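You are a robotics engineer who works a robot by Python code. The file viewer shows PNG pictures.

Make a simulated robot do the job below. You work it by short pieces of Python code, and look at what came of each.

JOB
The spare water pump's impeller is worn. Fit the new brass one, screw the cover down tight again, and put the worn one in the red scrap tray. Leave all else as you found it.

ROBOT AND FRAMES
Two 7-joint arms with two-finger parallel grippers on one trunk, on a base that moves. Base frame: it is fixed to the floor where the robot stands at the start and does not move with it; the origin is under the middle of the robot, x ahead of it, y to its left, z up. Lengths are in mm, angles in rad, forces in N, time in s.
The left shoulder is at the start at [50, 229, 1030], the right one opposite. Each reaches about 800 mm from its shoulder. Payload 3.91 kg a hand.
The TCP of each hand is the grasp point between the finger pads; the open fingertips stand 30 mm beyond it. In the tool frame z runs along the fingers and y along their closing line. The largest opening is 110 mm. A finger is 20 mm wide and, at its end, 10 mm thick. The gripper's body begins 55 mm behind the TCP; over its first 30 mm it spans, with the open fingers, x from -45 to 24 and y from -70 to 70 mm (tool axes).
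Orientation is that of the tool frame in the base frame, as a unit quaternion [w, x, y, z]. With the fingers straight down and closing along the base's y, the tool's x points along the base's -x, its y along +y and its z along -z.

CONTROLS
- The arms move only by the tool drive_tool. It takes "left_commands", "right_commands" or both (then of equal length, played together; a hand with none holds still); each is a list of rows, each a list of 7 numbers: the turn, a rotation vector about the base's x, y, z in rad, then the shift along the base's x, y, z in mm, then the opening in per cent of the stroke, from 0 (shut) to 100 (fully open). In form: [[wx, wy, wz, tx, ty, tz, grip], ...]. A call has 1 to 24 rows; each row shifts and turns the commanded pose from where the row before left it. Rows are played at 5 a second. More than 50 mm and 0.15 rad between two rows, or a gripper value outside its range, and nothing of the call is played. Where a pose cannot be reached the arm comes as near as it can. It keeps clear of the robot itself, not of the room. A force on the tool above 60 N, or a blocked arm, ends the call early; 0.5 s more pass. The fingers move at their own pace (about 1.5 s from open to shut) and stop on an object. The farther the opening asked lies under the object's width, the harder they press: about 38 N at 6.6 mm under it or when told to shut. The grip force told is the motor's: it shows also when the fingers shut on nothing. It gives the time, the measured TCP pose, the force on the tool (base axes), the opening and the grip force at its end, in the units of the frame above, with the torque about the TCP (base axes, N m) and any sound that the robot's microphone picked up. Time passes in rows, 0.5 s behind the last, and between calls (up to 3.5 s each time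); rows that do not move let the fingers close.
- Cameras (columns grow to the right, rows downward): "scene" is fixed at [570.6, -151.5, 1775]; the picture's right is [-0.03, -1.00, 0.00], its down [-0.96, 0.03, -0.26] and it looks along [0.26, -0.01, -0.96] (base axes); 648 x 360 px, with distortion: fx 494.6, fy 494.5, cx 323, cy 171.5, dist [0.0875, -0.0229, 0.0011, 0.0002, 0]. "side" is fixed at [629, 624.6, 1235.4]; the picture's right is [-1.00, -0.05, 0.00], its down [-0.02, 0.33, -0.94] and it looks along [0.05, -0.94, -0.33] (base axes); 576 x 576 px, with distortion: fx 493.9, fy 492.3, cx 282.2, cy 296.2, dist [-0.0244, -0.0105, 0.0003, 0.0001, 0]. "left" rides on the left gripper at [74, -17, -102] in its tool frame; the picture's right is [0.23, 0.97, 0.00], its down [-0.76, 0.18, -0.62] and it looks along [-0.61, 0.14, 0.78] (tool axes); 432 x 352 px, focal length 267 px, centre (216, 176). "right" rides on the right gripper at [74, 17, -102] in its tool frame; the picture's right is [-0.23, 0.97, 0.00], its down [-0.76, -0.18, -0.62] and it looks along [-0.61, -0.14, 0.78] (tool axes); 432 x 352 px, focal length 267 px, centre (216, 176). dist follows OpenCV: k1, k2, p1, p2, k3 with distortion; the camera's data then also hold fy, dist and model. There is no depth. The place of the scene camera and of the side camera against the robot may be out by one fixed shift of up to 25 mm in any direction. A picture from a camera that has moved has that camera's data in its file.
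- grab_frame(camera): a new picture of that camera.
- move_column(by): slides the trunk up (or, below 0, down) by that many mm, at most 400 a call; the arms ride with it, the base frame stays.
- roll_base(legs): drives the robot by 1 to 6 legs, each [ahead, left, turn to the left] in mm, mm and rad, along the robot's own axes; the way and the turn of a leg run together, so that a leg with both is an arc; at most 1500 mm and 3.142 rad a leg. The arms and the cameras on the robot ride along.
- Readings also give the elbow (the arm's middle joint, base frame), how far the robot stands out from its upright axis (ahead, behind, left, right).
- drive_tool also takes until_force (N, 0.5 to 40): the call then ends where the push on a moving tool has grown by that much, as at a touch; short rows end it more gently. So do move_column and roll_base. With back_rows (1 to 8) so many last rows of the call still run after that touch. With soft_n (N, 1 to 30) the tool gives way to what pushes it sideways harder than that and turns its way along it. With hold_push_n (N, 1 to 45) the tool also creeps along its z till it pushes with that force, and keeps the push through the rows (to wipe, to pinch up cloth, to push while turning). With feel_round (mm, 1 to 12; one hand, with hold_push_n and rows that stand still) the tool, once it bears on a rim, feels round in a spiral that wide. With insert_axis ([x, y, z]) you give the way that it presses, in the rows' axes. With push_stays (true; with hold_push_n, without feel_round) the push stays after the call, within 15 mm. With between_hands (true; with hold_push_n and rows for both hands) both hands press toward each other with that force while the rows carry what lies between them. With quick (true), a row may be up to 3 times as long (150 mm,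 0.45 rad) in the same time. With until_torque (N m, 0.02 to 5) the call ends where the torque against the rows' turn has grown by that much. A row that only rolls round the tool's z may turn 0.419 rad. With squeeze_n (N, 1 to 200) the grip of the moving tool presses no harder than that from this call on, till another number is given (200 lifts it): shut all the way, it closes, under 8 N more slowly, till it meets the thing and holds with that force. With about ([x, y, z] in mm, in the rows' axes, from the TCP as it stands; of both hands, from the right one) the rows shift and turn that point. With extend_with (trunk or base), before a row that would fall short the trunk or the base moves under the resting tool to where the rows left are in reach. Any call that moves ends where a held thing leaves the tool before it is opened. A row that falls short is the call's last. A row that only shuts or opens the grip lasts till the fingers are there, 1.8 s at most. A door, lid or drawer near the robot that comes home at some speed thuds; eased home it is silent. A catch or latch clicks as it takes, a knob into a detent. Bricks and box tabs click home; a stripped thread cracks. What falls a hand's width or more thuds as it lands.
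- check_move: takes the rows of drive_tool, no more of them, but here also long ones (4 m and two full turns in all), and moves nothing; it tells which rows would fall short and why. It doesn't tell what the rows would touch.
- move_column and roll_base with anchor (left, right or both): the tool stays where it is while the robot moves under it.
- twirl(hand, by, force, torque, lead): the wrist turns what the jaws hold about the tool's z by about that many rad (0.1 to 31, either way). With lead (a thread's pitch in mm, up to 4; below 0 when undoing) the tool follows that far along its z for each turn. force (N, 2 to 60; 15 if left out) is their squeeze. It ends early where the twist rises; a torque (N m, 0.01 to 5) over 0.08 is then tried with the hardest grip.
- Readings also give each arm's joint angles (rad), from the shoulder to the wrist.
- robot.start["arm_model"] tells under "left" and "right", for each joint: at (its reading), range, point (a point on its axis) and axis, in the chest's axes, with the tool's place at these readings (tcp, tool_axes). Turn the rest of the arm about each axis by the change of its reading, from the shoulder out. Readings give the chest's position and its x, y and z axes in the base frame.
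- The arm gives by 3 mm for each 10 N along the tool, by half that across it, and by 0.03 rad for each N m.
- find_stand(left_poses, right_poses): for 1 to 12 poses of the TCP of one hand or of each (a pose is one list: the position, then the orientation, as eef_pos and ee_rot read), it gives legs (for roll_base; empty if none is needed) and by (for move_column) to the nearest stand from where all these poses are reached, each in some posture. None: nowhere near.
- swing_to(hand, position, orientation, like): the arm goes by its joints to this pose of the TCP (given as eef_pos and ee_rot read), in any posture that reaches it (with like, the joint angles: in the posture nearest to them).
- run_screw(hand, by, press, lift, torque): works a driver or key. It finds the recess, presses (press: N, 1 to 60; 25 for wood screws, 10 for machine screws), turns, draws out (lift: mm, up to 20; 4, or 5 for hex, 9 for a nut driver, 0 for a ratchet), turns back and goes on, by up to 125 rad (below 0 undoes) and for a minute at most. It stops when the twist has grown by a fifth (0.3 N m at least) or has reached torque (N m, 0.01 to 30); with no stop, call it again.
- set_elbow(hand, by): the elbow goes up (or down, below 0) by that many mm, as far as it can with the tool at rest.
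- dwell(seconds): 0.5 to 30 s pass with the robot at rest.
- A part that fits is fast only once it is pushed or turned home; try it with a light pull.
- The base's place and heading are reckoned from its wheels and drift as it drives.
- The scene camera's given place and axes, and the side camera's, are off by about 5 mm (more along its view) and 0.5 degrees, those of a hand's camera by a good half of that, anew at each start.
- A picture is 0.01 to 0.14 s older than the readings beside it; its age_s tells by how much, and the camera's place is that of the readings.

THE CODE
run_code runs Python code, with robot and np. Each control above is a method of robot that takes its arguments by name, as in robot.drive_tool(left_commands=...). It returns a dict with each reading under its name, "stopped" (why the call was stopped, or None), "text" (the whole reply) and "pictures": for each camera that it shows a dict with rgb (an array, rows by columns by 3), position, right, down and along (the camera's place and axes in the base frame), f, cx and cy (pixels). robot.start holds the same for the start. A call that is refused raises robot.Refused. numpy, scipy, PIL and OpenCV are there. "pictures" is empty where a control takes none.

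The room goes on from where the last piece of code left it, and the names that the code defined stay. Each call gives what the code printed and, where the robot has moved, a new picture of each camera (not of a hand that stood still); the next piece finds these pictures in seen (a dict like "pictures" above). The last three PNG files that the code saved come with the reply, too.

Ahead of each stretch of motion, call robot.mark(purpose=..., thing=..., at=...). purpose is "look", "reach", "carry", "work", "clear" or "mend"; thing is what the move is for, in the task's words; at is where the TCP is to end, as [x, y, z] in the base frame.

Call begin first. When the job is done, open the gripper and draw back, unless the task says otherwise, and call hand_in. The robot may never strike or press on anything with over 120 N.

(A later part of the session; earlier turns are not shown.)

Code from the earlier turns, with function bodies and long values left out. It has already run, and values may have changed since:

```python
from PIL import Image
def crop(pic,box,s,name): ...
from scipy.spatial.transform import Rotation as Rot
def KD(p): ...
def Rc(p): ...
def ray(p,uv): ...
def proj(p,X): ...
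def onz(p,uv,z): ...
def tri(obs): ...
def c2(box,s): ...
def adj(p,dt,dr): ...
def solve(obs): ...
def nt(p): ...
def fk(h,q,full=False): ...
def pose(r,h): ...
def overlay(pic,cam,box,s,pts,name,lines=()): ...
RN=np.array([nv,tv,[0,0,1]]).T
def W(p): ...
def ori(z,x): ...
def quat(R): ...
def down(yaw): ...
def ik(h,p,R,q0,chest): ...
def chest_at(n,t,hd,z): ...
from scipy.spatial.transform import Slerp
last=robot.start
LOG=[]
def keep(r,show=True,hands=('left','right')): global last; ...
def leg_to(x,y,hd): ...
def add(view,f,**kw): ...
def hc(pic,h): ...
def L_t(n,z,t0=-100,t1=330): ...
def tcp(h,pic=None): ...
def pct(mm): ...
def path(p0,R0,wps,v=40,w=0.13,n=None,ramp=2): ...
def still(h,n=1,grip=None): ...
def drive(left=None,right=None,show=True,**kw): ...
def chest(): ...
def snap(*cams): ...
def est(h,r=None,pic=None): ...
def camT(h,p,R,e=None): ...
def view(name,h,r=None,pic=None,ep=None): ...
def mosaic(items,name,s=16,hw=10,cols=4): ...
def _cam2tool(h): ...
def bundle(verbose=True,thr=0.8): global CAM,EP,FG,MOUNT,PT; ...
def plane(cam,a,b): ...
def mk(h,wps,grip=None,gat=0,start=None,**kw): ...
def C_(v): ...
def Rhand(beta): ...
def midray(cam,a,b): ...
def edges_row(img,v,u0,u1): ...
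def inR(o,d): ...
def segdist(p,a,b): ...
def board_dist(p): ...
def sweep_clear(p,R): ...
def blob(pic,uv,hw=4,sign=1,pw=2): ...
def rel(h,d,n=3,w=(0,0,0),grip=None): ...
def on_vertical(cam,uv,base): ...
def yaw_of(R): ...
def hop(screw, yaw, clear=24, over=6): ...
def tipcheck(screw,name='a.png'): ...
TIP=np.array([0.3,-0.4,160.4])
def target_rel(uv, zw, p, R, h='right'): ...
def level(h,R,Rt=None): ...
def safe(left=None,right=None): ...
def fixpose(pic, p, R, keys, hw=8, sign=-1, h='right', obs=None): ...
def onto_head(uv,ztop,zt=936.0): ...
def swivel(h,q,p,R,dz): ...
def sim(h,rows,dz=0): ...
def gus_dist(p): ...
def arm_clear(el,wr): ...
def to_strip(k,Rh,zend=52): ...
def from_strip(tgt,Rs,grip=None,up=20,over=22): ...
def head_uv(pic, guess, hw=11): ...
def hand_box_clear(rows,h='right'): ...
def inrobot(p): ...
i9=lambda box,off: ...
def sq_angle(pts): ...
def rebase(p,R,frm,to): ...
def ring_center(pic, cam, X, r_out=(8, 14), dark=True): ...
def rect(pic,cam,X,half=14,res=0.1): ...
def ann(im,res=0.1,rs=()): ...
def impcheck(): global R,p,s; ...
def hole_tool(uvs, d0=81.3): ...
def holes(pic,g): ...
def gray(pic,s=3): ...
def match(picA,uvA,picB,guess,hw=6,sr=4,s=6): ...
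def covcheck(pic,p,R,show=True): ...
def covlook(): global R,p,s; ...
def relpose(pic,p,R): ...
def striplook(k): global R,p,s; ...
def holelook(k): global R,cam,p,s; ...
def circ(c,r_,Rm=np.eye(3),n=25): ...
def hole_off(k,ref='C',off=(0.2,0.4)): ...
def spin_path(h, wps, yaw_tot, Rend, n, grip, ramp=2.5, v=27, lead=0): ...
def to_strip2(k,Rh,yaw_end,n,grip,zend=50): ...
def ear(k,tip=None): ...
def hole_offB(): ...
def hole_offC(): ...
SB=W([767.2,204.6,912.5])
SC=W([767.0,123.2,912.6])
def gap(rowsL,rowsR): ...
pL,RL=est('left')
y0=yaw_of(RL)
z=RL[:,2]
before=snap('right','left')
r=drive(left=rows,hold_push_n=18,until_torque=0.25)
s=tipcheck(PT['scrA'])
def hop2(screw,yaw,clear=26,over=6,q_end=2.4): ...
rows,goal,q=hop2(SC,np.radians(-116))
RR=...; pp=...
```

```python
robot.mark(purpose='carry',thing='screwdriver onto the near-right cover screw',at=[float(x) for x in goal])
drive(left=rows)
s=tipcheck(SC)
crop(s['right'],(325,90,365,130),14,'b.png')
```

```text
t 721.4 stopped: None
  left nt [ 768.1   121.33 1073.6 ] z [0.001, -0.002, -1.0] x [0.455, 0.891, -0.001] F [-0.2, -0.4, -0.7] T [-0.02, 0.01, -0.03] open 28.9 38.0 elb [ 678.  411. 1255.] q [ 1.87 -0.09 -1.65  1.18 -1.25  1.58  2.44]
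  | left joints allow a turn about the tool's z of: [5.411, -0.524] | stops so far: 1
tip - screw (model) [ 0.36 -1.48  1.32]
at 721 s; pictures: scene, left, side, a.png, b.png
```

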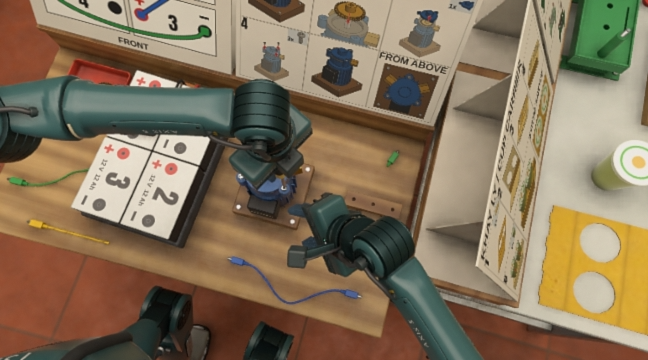

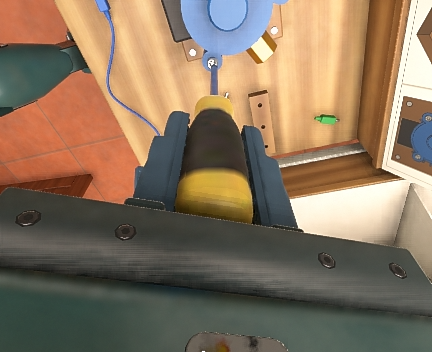

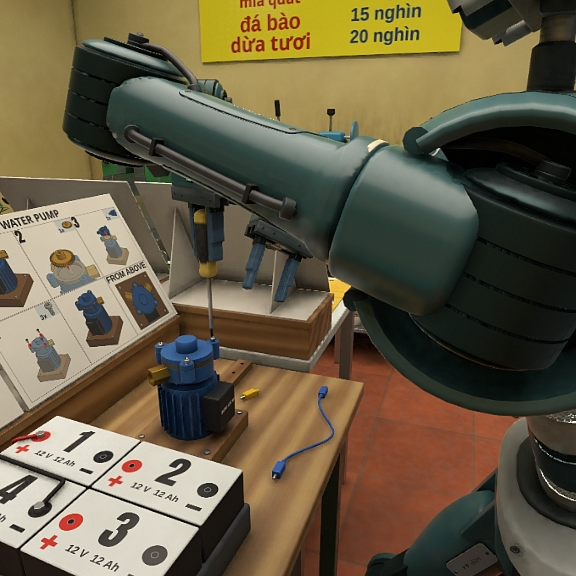

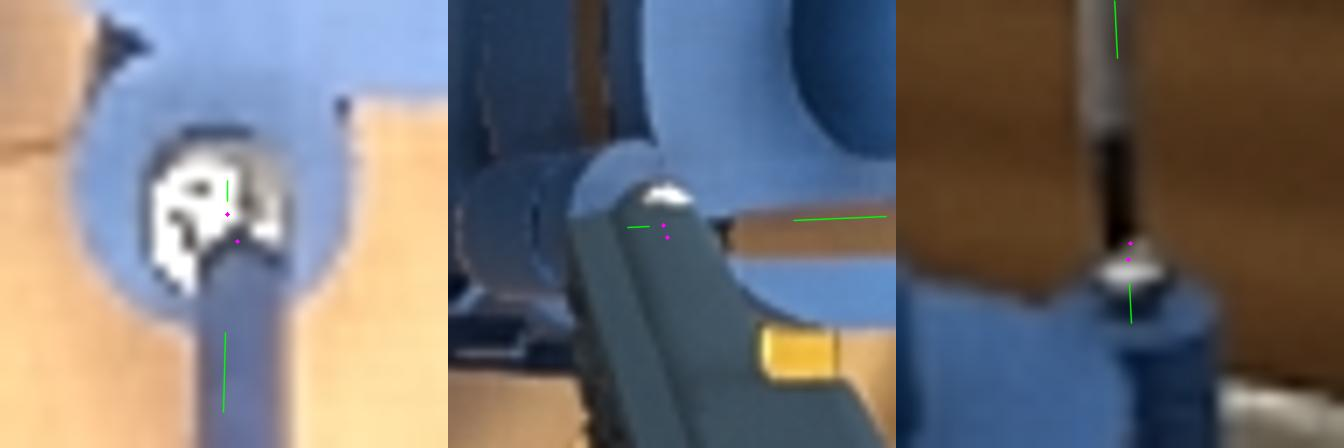

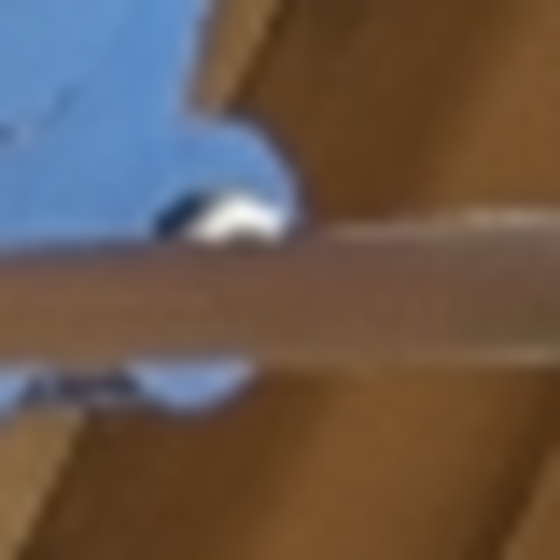

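```python
pL,RL=est('left',pic=s['left']); cl=camT('left',pL,RL); u,v=proj(cl,SC+[0,0,3]).round().astype(int); fL=c2((u-16,v-16),14)
hd=onz(cl,fL(217,214),912.6); tip=pL+RL@TIP; d=hd-tip; print(nt(hd),nt(d))
drive(left=rel('left',[d[0]*.8,d[1]*.8,3.8],n=2))
s=tipcheck(SC)
```

```text
[766.36 123.38 912.6 ] [-1.    1.65 -1.32]
t 722.2 stopped: None
  left nt [ 766.26  123.59 1079.5 ] z [0.001, -0.004, -1.0] x [0.455, 0.89, -0.003] F [0.7, -0.5, -0.7] T [0.0, 0.01, 0.02] open 28.9 38.0 elb [ 678.  414. 1256.] q [ 1.88 -0.09 -1.65  1.18 -1.25  1.59  2.44]
  | left joints allow a turn about the tool's z of: [5.411, -0.524] | stops so far: 1
tip - screw (model) [-0.78 -0.3   5.71]
at 722 s; pictures: scene, left, side, a.png
```

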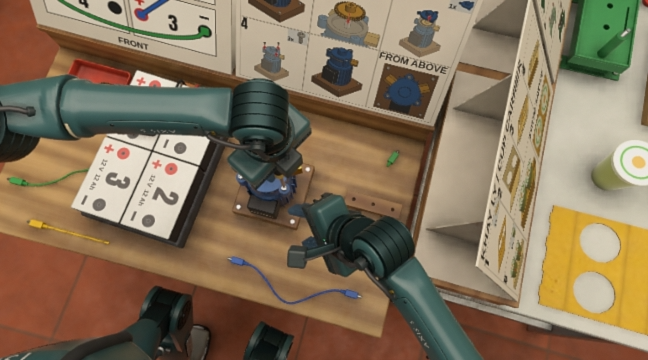

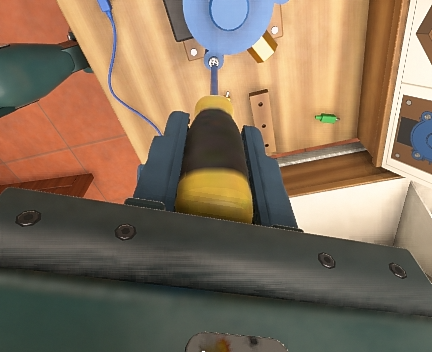

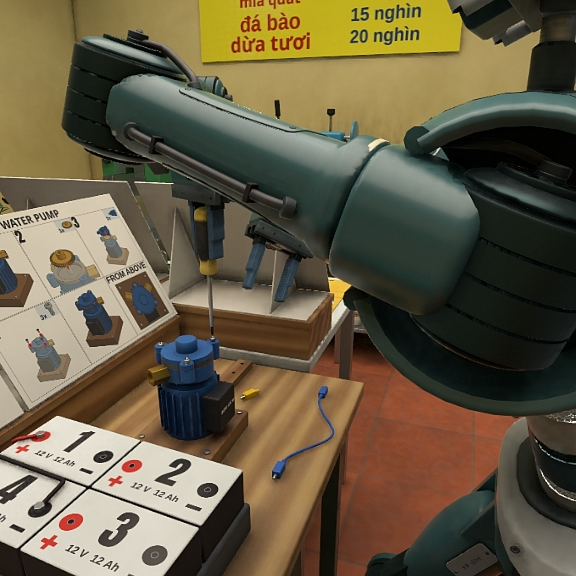

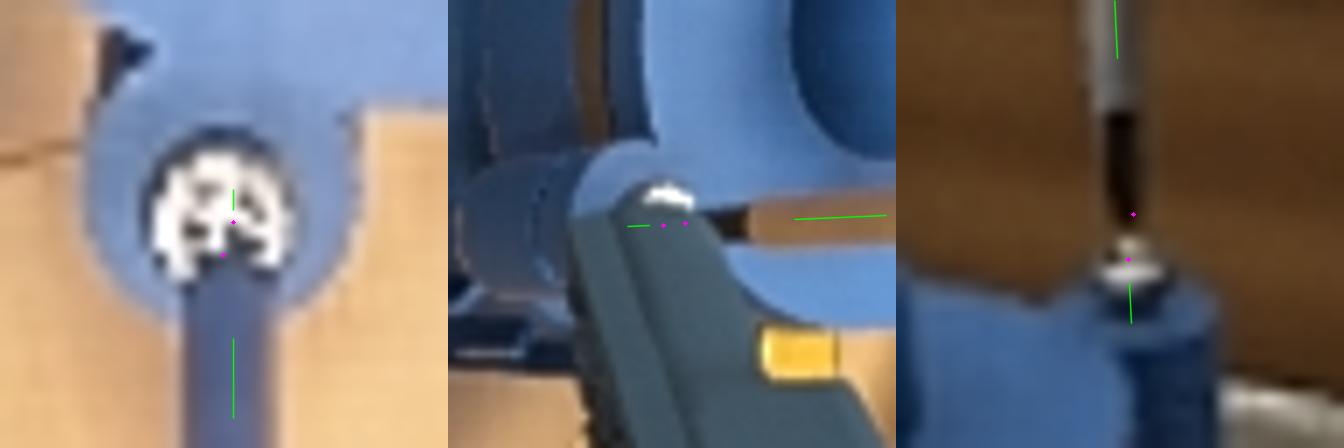

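```python
robot.mark(purpose='work',thing='tighten the near-right cover screw',at=[float(x) for x in goal-[0,0,11]])
r=keep(robot.run_screw(hand='left',by=32,press=12,lift=4,torque=0.55),hands=('left',))
s=tipcheck(PT['scrC'])
```

```text
t 783.8 stopped: None
  left nt [ 766.82  124.18 1074.5 ] z [0.005, -0.01, -1.0] x [-0.894, 0.448, -0.009] F [0.2, 0.0, 0.1] T [-0.02, 0.03, -0.05] open 28.8 38.3 elb [ 689.  409. 1215.] q [ 1.73 -0.08 -1.45  1.21 -1.46  1.72 -2.23]
  | stops so far: 1 | turned: 18.815
tip - screw (model) [-1.23 -0.56  4.18]
at 784 s; pictures: scene, left, side, a.png
```

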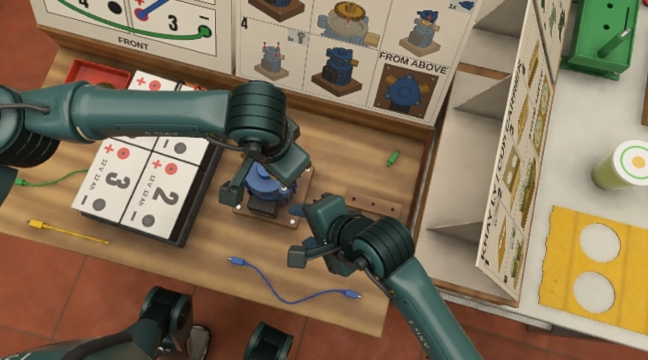

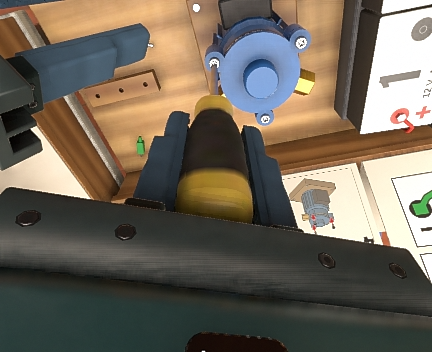

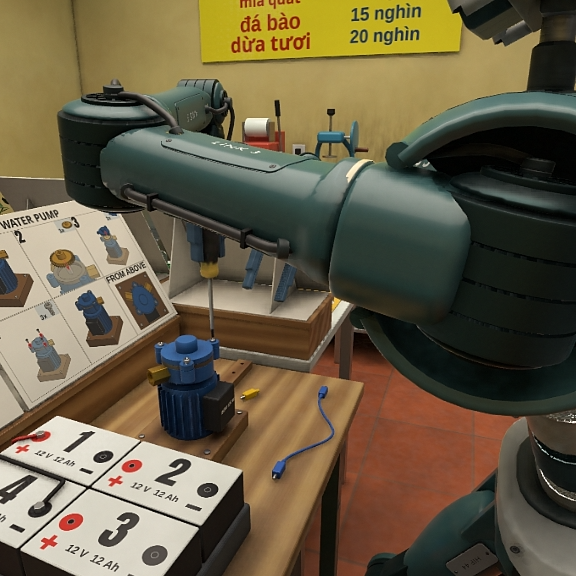

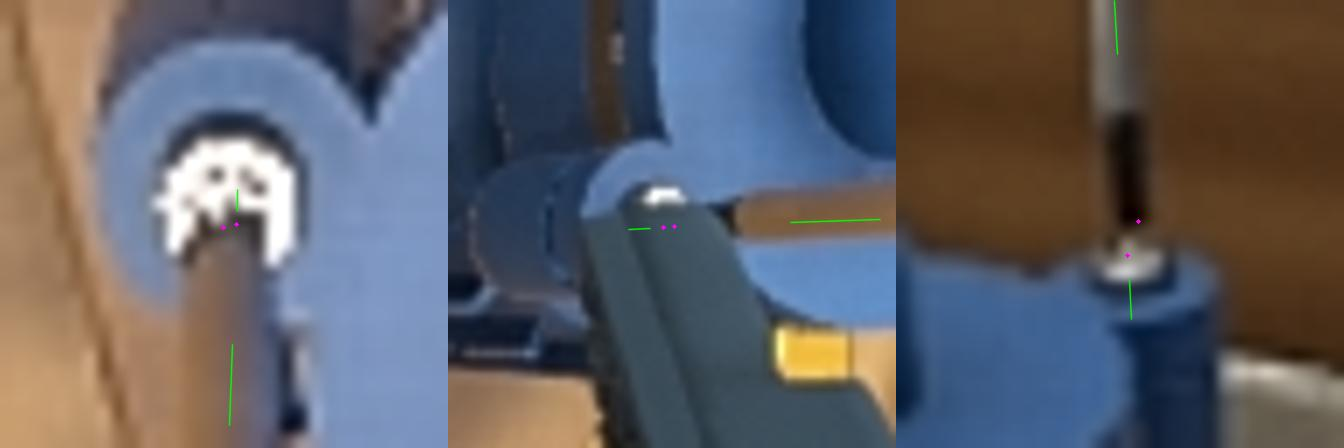

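```python
r=keep(robot.run_screw(hand='left',by=16,press=12,lift=4,torque=0.55),hands=('left',))
s=tipcheck(PT['scrC'])
```

```text
t 801.1 stopped: the twist has grown
  left nt [ 765.38  124.79 1067.1 ] z [0.005, -0.002, -1.0] x [-0.863, -0.505, -0.004] F [-0.5, -0.2, 0.1] T [0.0, -0.01, -0.01] open 28.8 38.3 elb [ 691.  415. 1219.] q [ 1.74 -0.08 -1.48  1.21 -1.44  1.69 -1.23]
  | stops so far: 1 | turned: 4.887 | stopped: the twist has grown
tip - screw (model) [-0.23  0.32 -2.29]
at 801 s; pictures: scene, left, side, a.png
```

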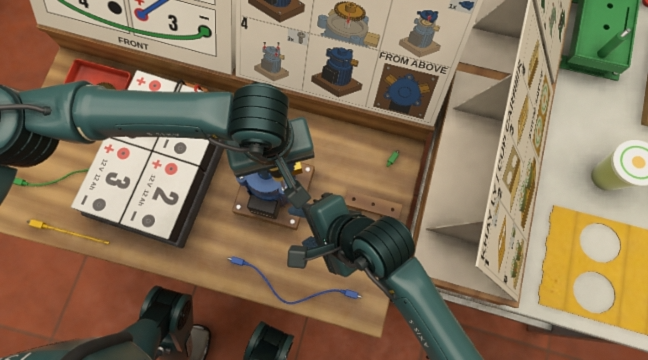

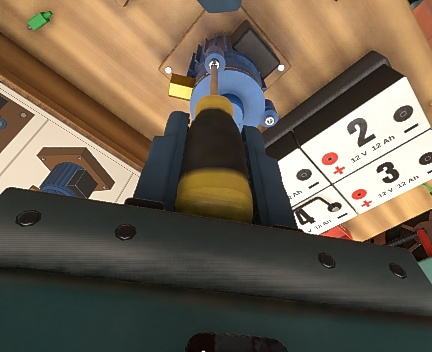

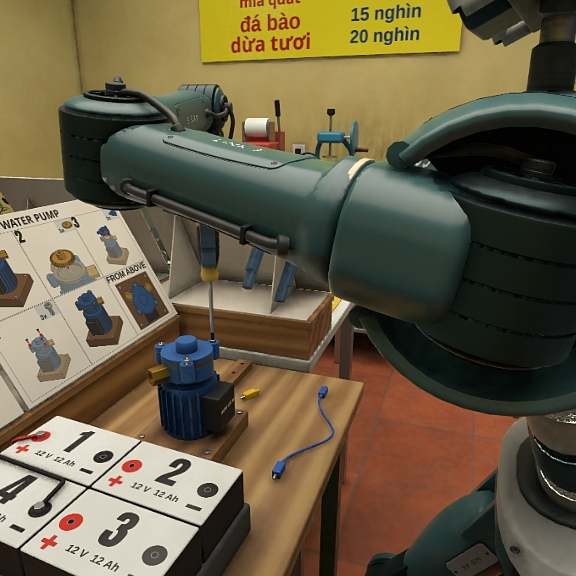

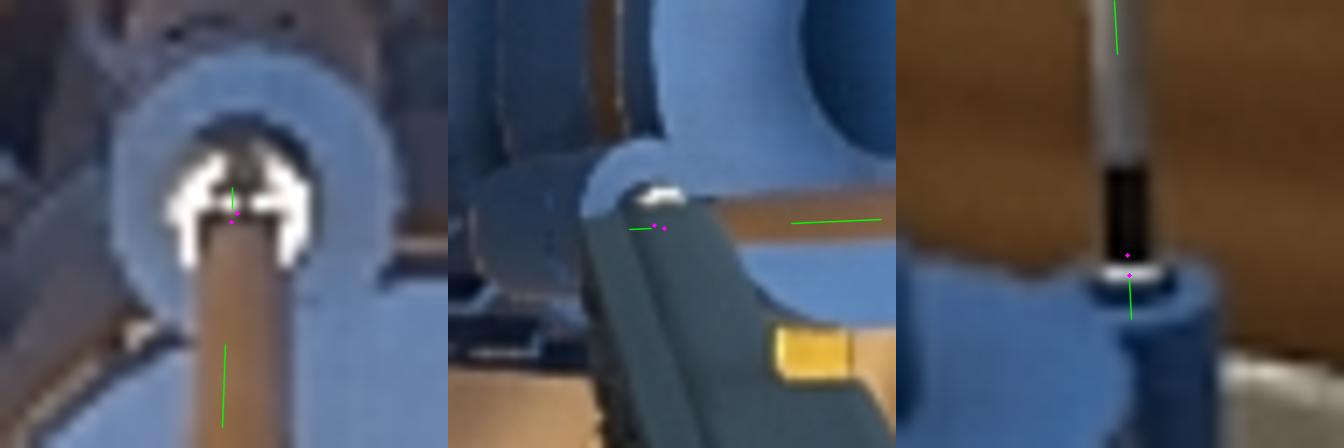

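```python
def nip(n=16):
    pL,RL=est('left'); y0=yaw_of(RL); z=RL[:,2]
    rows=still('left',3)+[[float(a) for a in z*0.035]+[0,0,0,0] for _ in range(n)]
    r=drive(left=rows,hold_push_n=17,until_torque=0.56)
    print('turned',(y0-yaw_of(pose(r,'left')[1]))%(2*np.pi))
nip()
s=tipcheck(PT['scrC'])
```

```text
t 802.9 stopped: stopped in row 7 (left hand): the torque grew by the amount asked; the commanded pose is now the measured one
  left nt [ 767.27  124.42 1067.5 ] z [0.001, -0.002, -1.0] x [-0.891, -0.454, 0.0] F [-0.4, -0.4, 0.4] T [0.08, 0.08, 0.04] open 28.8 37.4 elb [ 687.  412. 1216.] q [ 1.74 -0.09 -1.48  1.19 -1.44  1.7  -1.3 ]
  | left joints allow a turn about the tool's z of: [1.571, -4.363] | stops so far: 1 | stopped in row 7 (left hand): the torque grew by the amount asked; the commanded pose is now the measured one
turned 0.06002484493068094
tip - screw (model) [-0.17 -0.15 -2.6 ]
at 803 s; pictures: scene, left, side, a.png
```

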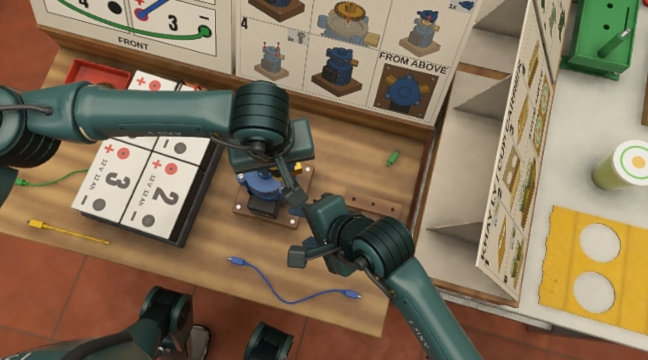

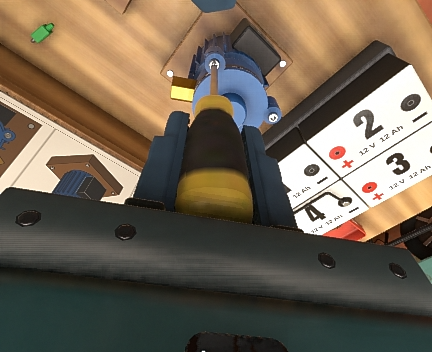

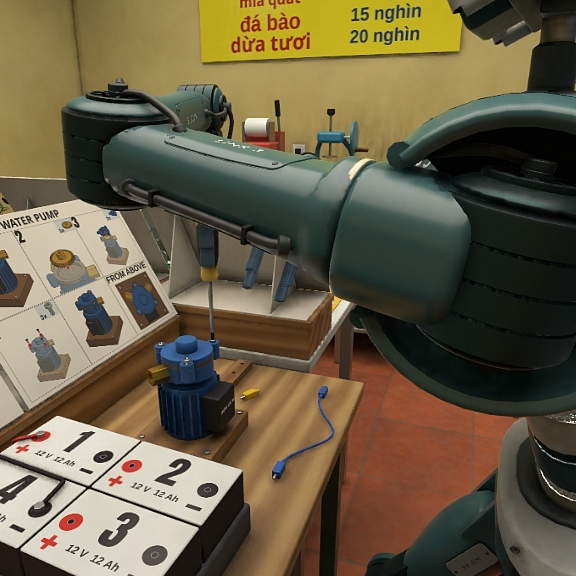

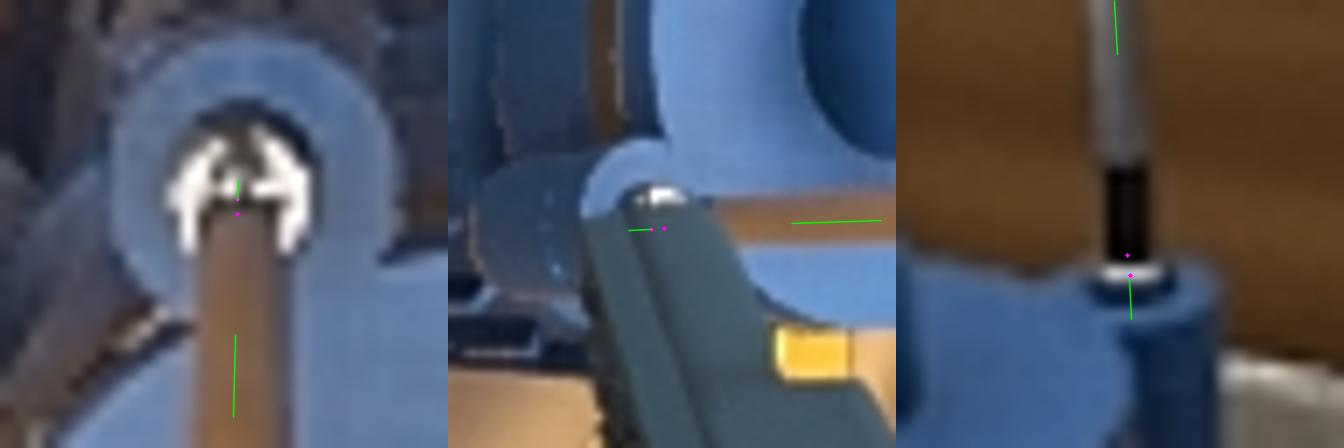

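```python
rows,goal,q=hop2(SB,np.radians(-117)); print(len(rows),q,gap(rows,[]))
assert safe(left=rows)
robot.mark(purpose='carry',thing='screwdriver onto the near-left cover screw',at=[float(x) for x in goal])
drive(left=rows)
s=tipcheck(SB)
```

```text
19 2.455436709481529 [59, 59, 59, 59, 62, 68, 79, 95, 116, 125, 115, 113, 115, 113, 122, 125, 125, 121, 118]
t 807.1 stopped: None
  left nt [ 767.01  204.71 1078.5 ] z [-0.002, -0.001, -1.0] x [0.453, 0.891, -0.002] F [-0.9, -0.5, -0.9] T [0.0, 0.0, 0.02] open 28.8 37.9 elb [ 679.  492. 1274.] q [ 1.95  0.17 -1.72  1.47 -1.19  1.53  2.44]
  | left joints allow a turn about the tool's z of: [5.411, -1.047] | stops so far: 1
tip - screw (model) [-1.32  0.08  5.95]
at 807 s; pictures: scene, left, side, a.png
```

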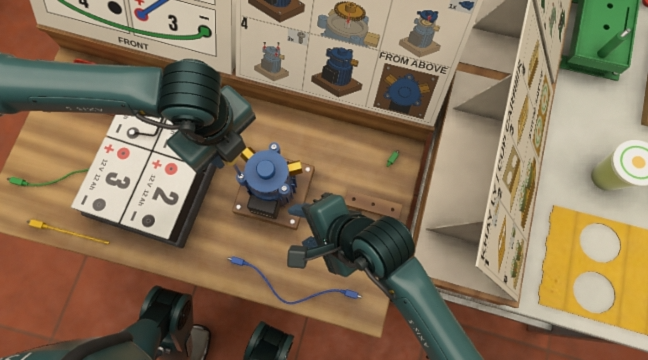

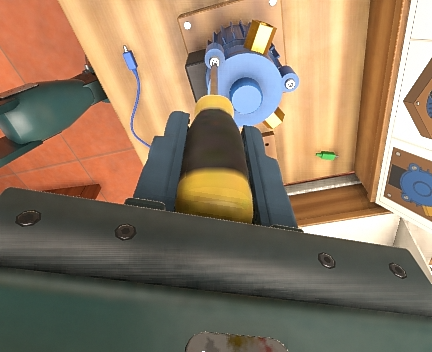

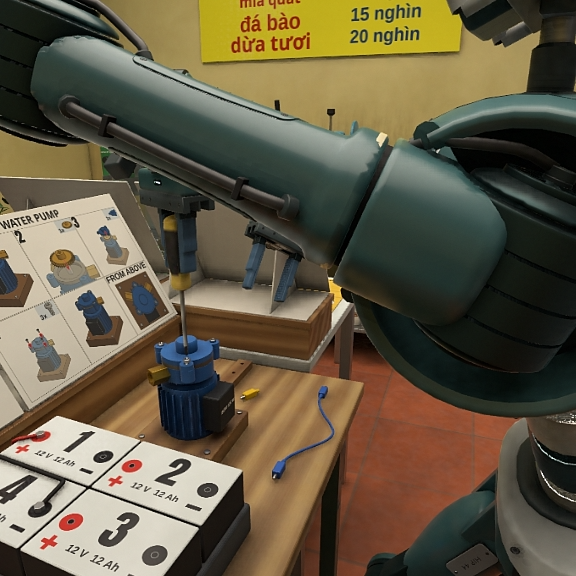

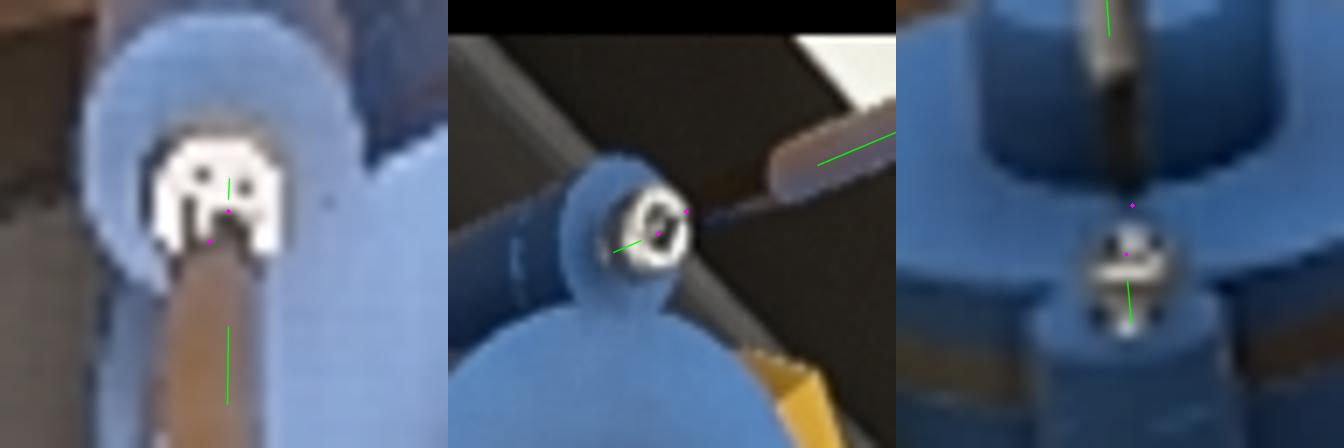

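```python
robot.mark(purpose='work',thing='tighten the near-left cover screw',at=[float(x) for x in goal-[0,0,11]])
r=keep(robot.run_screw(hand='left',by=32,press=12,lift=4,torque=0.55),hands=('left',))
s=tipcheck(PT['scrB'])
```

```text
t 863.2 stopped: None
  left nt [ 767.55  205.71 1073.5 ] z [0.0, 0.002, -1.0] x [-0.941, 0.337, 0.001] F [0.7, -0.1, -1.5] T [-0.02, 0.01, 0.0] open 28.8 38.5 elb [ 696.  493. 1203.] q [ 1.7   0.17 -1.4   1.47 -1.45  1.77 -2.09]
  | stops so far: 1 | turned: 14.102
tip - screw (model) [-0.52  0.57  3.35]
at 863 s; pictures: scene, left, side, a.png
```

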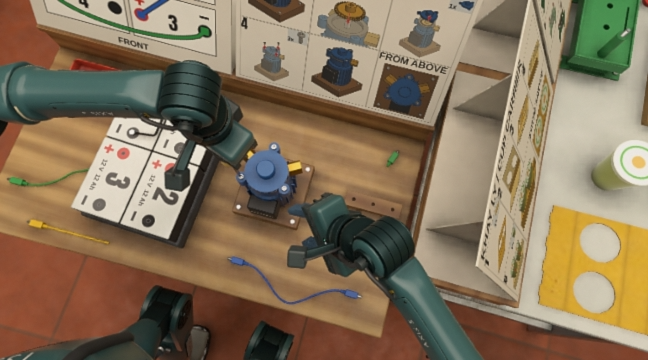

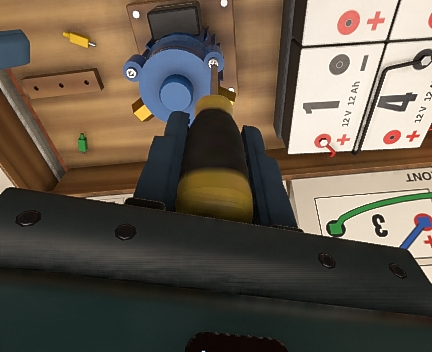

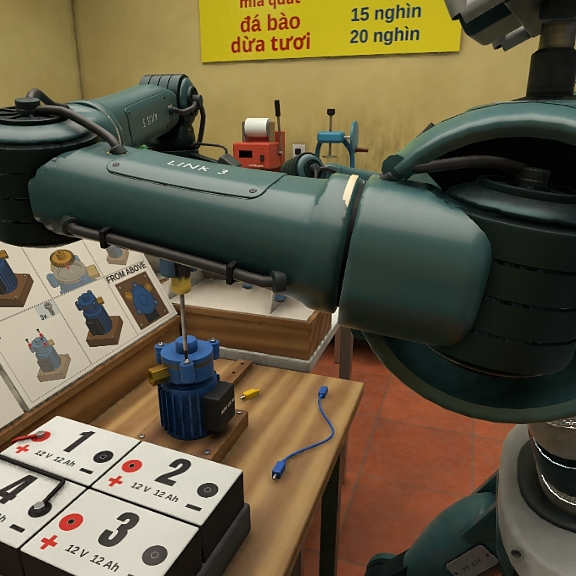

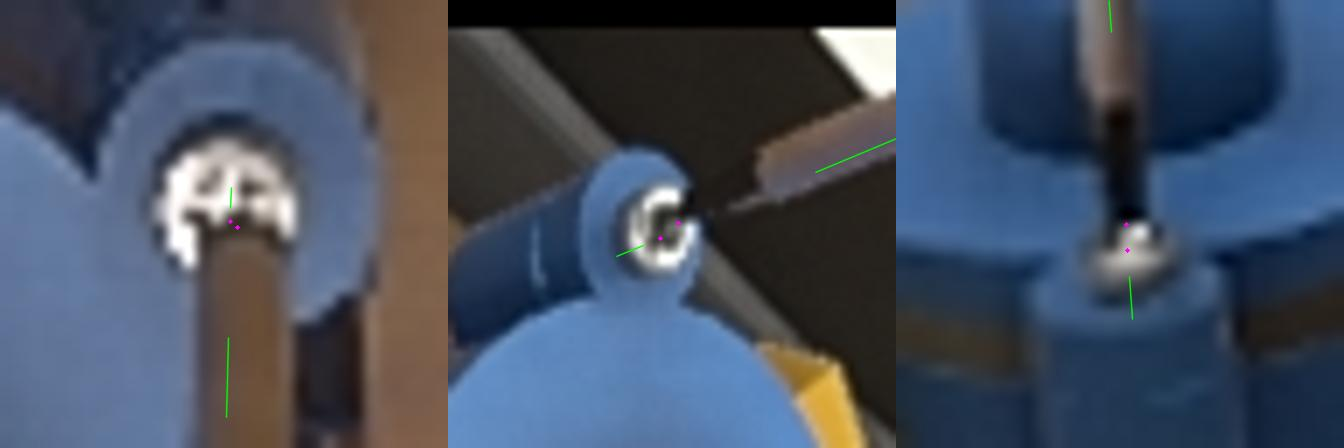

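```python
r=keep(robot.run_screw(hand='left',by=16,press=12,lift=4,torque=0.55),hands=('left',))
s=tipcheck(PT['scrB'])
```

```text
t 893.4 stopped: the twist has grown
  left nt [ 767.9   203.52 1067.4 ] z [0.001, 0.004, -1.0] x [-0.936, -0.351, -0.002] F [-0.5, 0.5, 0.1] T [0.03, -0.05, 0.04] open 28.8 38.1 elb [ 696.  493. 1203.] q [ 1.7   0.17 -1.43  1.48 -1.46  1.75 -1.38]
  | stops so far: 1 | turned: 10.402 | stopped: the twist has grown
tip - screw (model) [ 0.44 -0.12 -2.38]
at 893 s; pictures: scene, left, side, a.png
```

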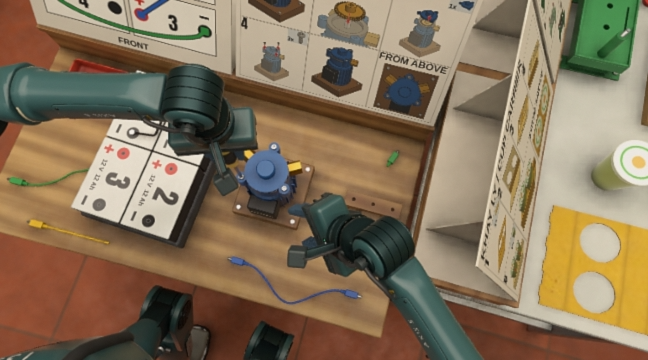

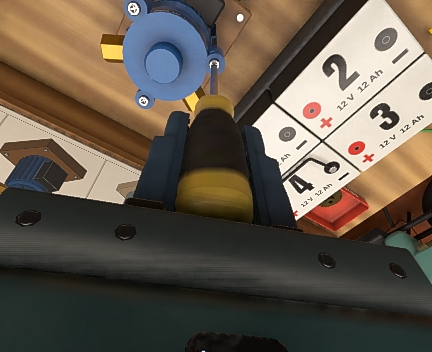

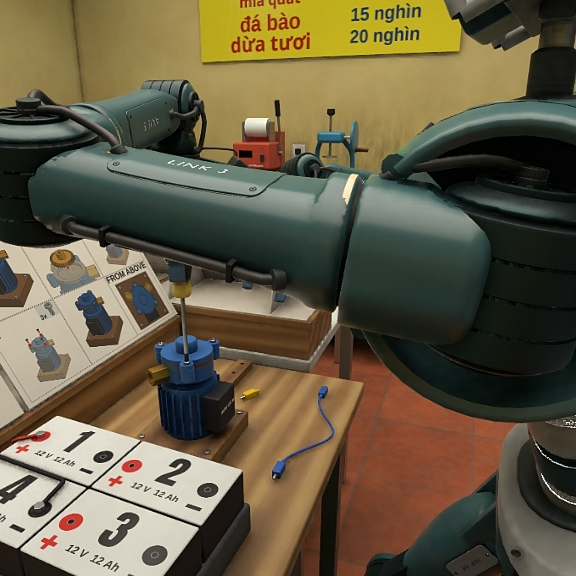

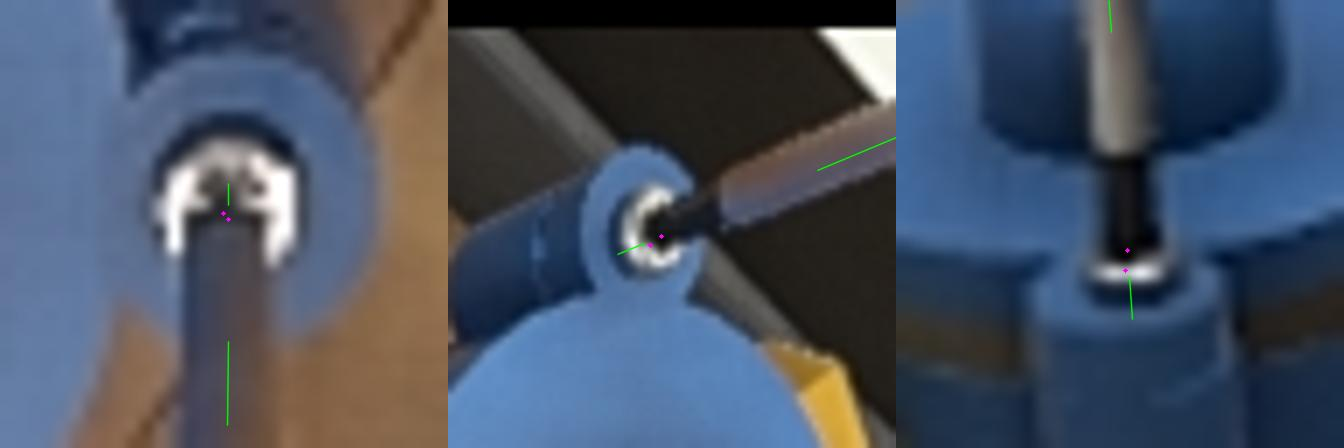

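```python
nip(n=12)
s=tipcheck(PT['scrB'])
for r in LOG:
    if 'left_eef_pos' in r and r['clock']<28:
        pL,RL=pose(r,'left'); pR,RR=pose(r,'right')
        print(r['clock'],'L',nt(pL).round(1),(RN.T@RL[:,2]).round(3),(RN.T@RL[:,0]).round(3),r['left_opening'],'\n     R',nt(pR).round(1),(RN.T@RR[:,2]).round(3),(RN.T@RR[:,0]).round(3),r['right_opening'],r['right_contact_force'],nt(r['right_elbow']).round(),np.round(r['right_joint angles'],2),r['robot x, y, heading'])
```

```text
t 895.8 stopped: stopped in row 10 (left hand): the torque grew by the amount asked; the commanded pose is now the measured one
  left nt [ 768.24  203.42 1067.4 ] z [0.0, 0.006, -1.0] x [-0.978, -0.209, -0.002] F [-1.3, 0.5, 0.0] T [0.0, 0.11, 0.03] open 28.8 37.9 elb [ 697.  488. 1199.] q [ 1.7   0.17 -1.42  1.47 -1.46  1.76 -1.53]
  | left joints allow a turn about the tool's z of: [1.396, -4.538] | stops so far: 1 | stopped in row 10 (left hand): the torque grew by the amount asked; the commanded pose is now the measured one
turned 0.1496646704890655
tip - screw (model) [ 1.06  0.01 -2.45]
2.2 L [ 354.4  219.7 1242.4] [-0. -0. -1.] [-0.96 -0.29  0.  ] 109.9 
     R [ 517.1  -98.6 1200.3] [ 0.  0. -1.] [-0.96 -0.29  0.  ] 110.2 [0.0, 0.2, -0.5] [ 381. -334. 1260.] [ 1.98  0.76 -1.43  1.49 -1.28  2.01 -2.32] [1.9, -1.5, -0.001]
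4.8 L [ 734.5  329.  1243.9] [-0.  0. -1.] [-1.    0.08  0.  ] 109.9 
     R [ 770.6  -27.5 1202.1] [ 0.  0. -1.] [-1.    0.08 -0.  ] 110.2 [-0.5, 0.3, 0.0] [ 559. -196. 1257.] [ 1.98  0.76 -1.43  1.49 -1.28  2.01 -2.32] [389.8, 144.9, -0.371]
8.7 L [ 736.5  329.1 1244.3] [-0.  0. -1.] [-1.    0.08  0.  ] 109.9 
     R [924.1 112.5 839. ] [ 0.19  0.15 -0.97] [-0.03  0.99  0.15] 40.2 [-0.1, 0.0, -0.2] [ 650.  -73. 1113.] [ 1.44  0.3  -1.8   1.04 -1.54  1.03 -0.92] [385.2, 149.4, -0.369]
11.8 L [ 736.2  329.1 1244.5] [-0.  0. -1.] [-1.    0.08  0.  ] 109.9 
     R [937.2 119.9 775.9] [ 0.19  0.16 -0.97] [-0.03  0.99  0.16] 36.4 [-1.9, -1.1, 3.3] [ 650.  -36. 1070.] [ 1.3   0.18 -1.78  0.76 -1.52  0.95 -1.08] [385.2, 149.4, -0.369]
12.4 L [ 736.1  329.1 1244.4] [-0.  0. -1.] [-1.    0.08  0.  ] 109.9 
     R [935.2 119.7 774.7] [ 0.19  0.16 -0.97] [-0.03  0.99  0.16] 26.6 [-3.1, 0.5, 2.7] [ 650.  -36. 1070.] [ 1.29  0.18 -1.78  0.76 -1.52  0.95 -1.08] [385.2, 149.4, -0.369]
13.9 L [ 741.9  327.  1225.1] [ 0.   -0.14 -0.99] [-1.    0.06 -0.01] 52.1 
     R [917.2 102.7 867.2] [ 0.19  0.16 -0.97] [-0.03  0.99  0.16] 0.0 [0.4, 0.3, 0.3] [ 647.  -96. 1126.] [ 1.48  0.37 -1.78  1.13 -1.54  1.06 -0.9 ] [385.2, 149.3, -0.369]
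15.9 L [ 741.6  327.3 1225.2] [ 0.   -0.14 -0.99] [-1.    0.06 -0.01] 52.1 
     R [926.2 162.  806.9] [ 0.16  0.01 -0.99] [0.09 1.   0.03] 40.8 [-0.2, 0.6, 0.2] [ 660.    1. 1094.] [ 1.38  0.05 -1.85  0.77 -1.6   1.1  -0.78] [385.2, 149.4, -0.369]
18.4 L [ 740.4  326.6 1227.6] [ 0.   -0.14 -0.99] [-1.    0.06 -0.01] 52.1 
     R [931.5 162.  773.4] [ 0.16  0.01 -0.99] [0.09 1.   0.03] 40.8 [0.0, 0.5, 0.7] [ 658.   27. 1069.] [ 1.3  -0.02 -1.84  0.61 -1.6   1.06 -0.87] [385.2, 149.4, -0.369]
18.9 L [ 740.4  326.6 1227.7] [ 0.   -0.15 -0.99] [-1.    0.06 -0.01] 52.1 
     R [931.5 162.  773.4] [ 0.16  0.01 -0.99] [0.09 1.   0.03] 33.4 [-0.8, -0.1, -0.1] [ 658.   27. 1069.] [ 1.3  -0.02 -1.84  0.61 -1.6   1.06 -0.87] [385.2, 149.4, -0.369]
20.6 L [ 740.6  326.5 1227.6] [ 0.   -0.15 -0.99] [-1.    0.06 -0.01] 52.1 
     R [932.2 162.3 824.9] [ 0.16  0.01 -0.99] [0.09 1.   0.03] 33.4 [-0.8, 0.6, -1.2] [ 665.    4. 1106.] [ 1.4   0.06 -1.83  0.78 -1.59  1.13 -0.78] [385.2, 149.4, -0.369]
24.1 L [ 760.   315.1 1149.2] [ 0.   -0.7  -0.71] [-1. -0.  0.] 52.1 
     R [ 760.1  227.4 1088.5] [ 0.01  0.68 -0.73] [0.   0.73 0.68] 33.4 [-0.1, 0.5, -1.0] [ 612. -158. 1168.] [ 1.58  0.6  -1.38  1.79 -1.18  1.09 -0.5 ] [385.2, 149.4, -0.369]
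25.8 L [ 760.3  244.7 1078.4] [-0.06 -0.72 -0.69] [-1.    0.05  0.04] 52.1 
     R [ 760.2  227.3 1088.5] [ 0.01  0.68 -0.73] [-0.    0.73  0.68] 33.4 [0.2, -0.1, -1.3] [ 612. -158. 1168.] [ 1.58  0.6  -1.38  1.79 -1.18  1.09 -0.5 ] [385.2, 149.4, -0.369]
26.7 L [ 761.8  244.3 1078.8] [-0.06 -0.71 -0.7 ] [-1.    0.05  0.03] 30.7 
     R [ 760.2  226.9 1088.7] [ 0.01  0.68 -0.73] [0.   0.73 0.68] 33.4 [-0.9, -0.4, -0.1] [ 612. -158. 1168.] [ 1.58  0.6  -1.38  1.79 -1.18  1.09 -0.5 ] [385.2, 149.4, -0.369]
27.3 L [ 761.8  243.9 1078.9] [-0.06 -0.71 -0.7 ] [-1.    0.05  0.03] 30.7 
     R [ 760.3  226.9 1088.7] [-0.    0.69 -0.72] [0.   0.72 0.69] 50.6 [0.0, 0.6, 0.0] [ 613. -159. 1170.] [ 1.58  0.6  -1.37  1.79 -1.18  1.09 -0.51] [385.2, 149.4, -0.369]
at 896 s; pictures: scene, left, side, a.png
```

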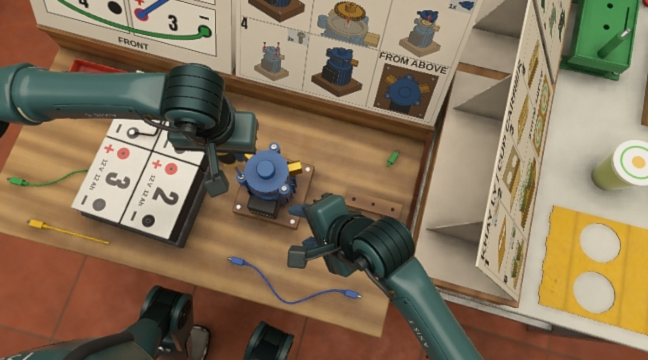

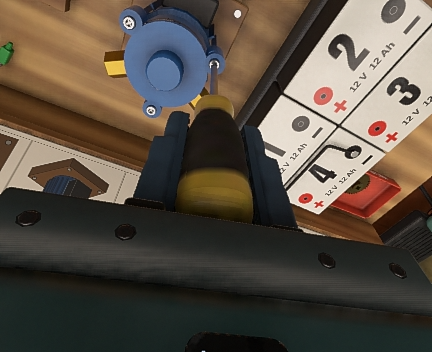

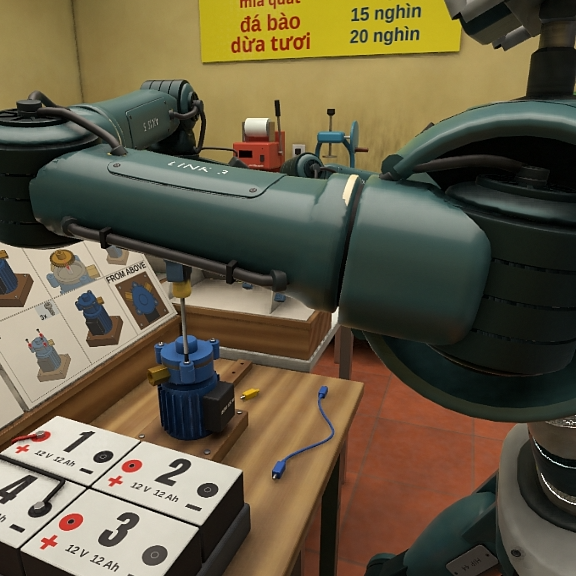

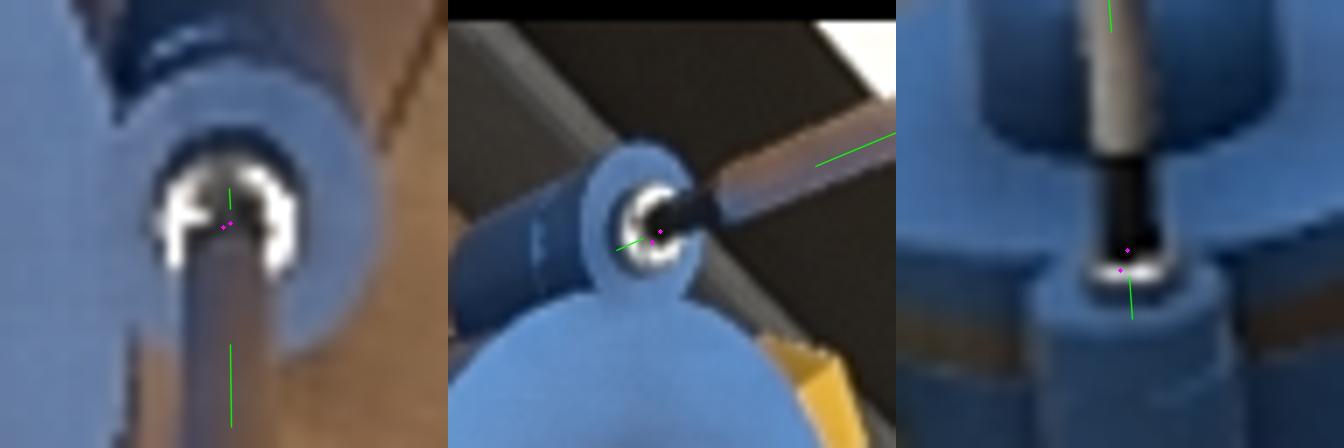

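```python
Hh=W([760,240,1075]); ax=RN@np.array([0,-np.sqrt(.5),-np.sqrt(.5)])
RLh=RN@ori([0,-np.sqrt(.5),-np.sqrt(.5)],[-1,0,0]); pLh=Hh-6.4*ax
RRh=Rhand(np.radians(45)); pRh=Hh-19.8*RRh[:,2]; print(nt(pRh),RN.T@RRh)
pL,RL=est('left'); sl_=Slerp([0,1],Rot.from_matrix([RL,RLh]))
rowsL=mk('left',[(pL+[0,0,15],RL),(pL+W([-2,6,42]),sl_(.1).as_matrix()),(pLh,RLh)],v=16,w=.11,ramp=2)
p,R=est('right'); sr=Slerp([0,1],Rot.from_matrix([R,RRh])); pre=pRh-45*RRh[:,2]
rowsR=still('right',2)+mk('right',[(W([728,110,1090]),sr(.55).as_matrix()),(pre-25*RRh[:,2],RRh),(pre,RRh)],v=25,w=.11,ramp=2,grip=pct(52))
print(len(rowsL),len(rowsR),safe(left=rowsL,right=rowsR),sim('right',rowsR),gap(rowsL,rowsR))
pp,RR=est('left')
for r_ in rowsL:
    pp=pp+r_[3:6]; RR=Rot.from_rotvec(r_[:3]).as_matrix()@RR; print(nt(pp+RR@TIP).round(),end=' ')
```

```text
[ 760.    226.4  1089.39] [[-0.    1.   -0.  ]
 [ 0.73 -0.    0.69]
 [ 0.69  0.   -0.73]]
12 14 True min clearance to board 36, ik err 0.0, elbow [ 606. -159. 1131.] q [ 1.43  0.61 -1.05  1.76 -1.24  1.35 -0.48] [98, 104, 114, 110, 97, 85, 74, 66, 63, 65, 65, 59, 48, 42]
[768. 205. 911.] [768. 205. 922.] [768. 200. 941.] [768. 196. 950.] [768. 184. 952.] [767. 173. 955.] [767. 162. 959.] [765. 153. 962.] [764. 144. 965.] [762. 137. 967.] [760. 132. 967.] [760. 131. 966.]
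at 896 s; pictures: scene, side
```

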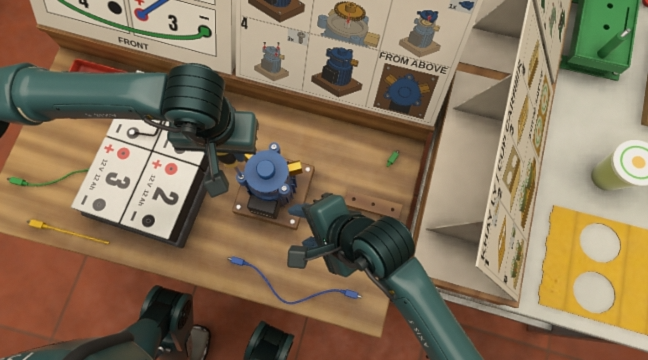

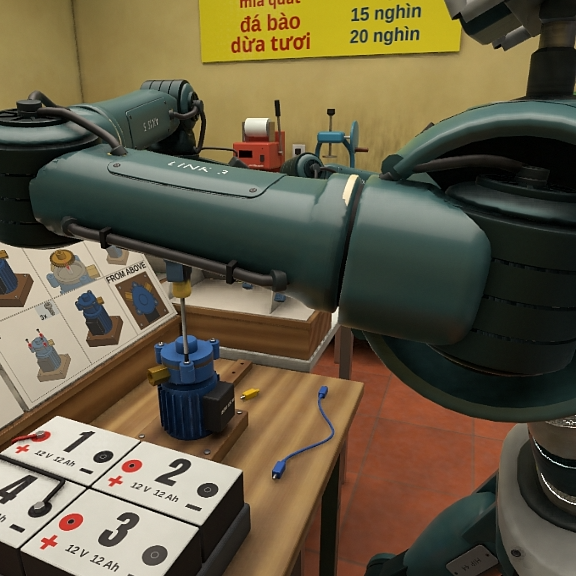

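```python
robot.mark(purpose='carry',thing='screwdriver to the right hand',at=[float(x) for x in pLh])
drive(left=rowsL,right=rowsR)
s=snap('right','left','side'); p,R=est('right',pic=s['right']); pL,RL=est('left',pic=s['left'])
G=pL+RL@[0.1,-0.1,6.4]; print('grasp point in R tool',R.T@(G-p),'axis',R.T@RL[:,2])
cam=camT('right',p,R)
overlay(s['right'],cam,(100,0,340,260),4,[G,pL+RL@TIP],'a.png',[[pL+RL@[0,0,-40],pL+RL@TIP]])
```

```text
t 898.9 stopped: None
  left nt [ 759.73  243.47 1078.2 ] z [0.0, -0.708, -0.706] x [-1.0, -0.003, 0.003] F [0.0, 0.3, -1.0] T [-0.01, -0.03, -0.02] open 28.8 37.9 elb [ 653.  637. 1111.] q [ 1.34  0.67 -1.11  1.9  -1.4   1.18 -1.89]
  right nt [ 761.21  196.99 1121.8 ] z [-0.003, 0.688, -0.726] x [-0.004, 0.726, 0.688] F [0.3, -0.8, -0.1] T [0.02, 0.03, 0.02] open 51.9 0.0 elb [ 608. -155. 1127.] q [ 1.41  0.6  -1.03  1.76 -1.26  1.36 -0.48]
  | left joints allow a turn about the tool's z of: [1.047, -5.934] | right joints allow a turn about the tool's z of: [4.363, -2.443] | stops so far: 1
grasp point in R tool [-1.9  -0.94 64.52] axis [-1.   -0.    0.03]
at 899 s; pictures: scene, right, left, side, a.png
```

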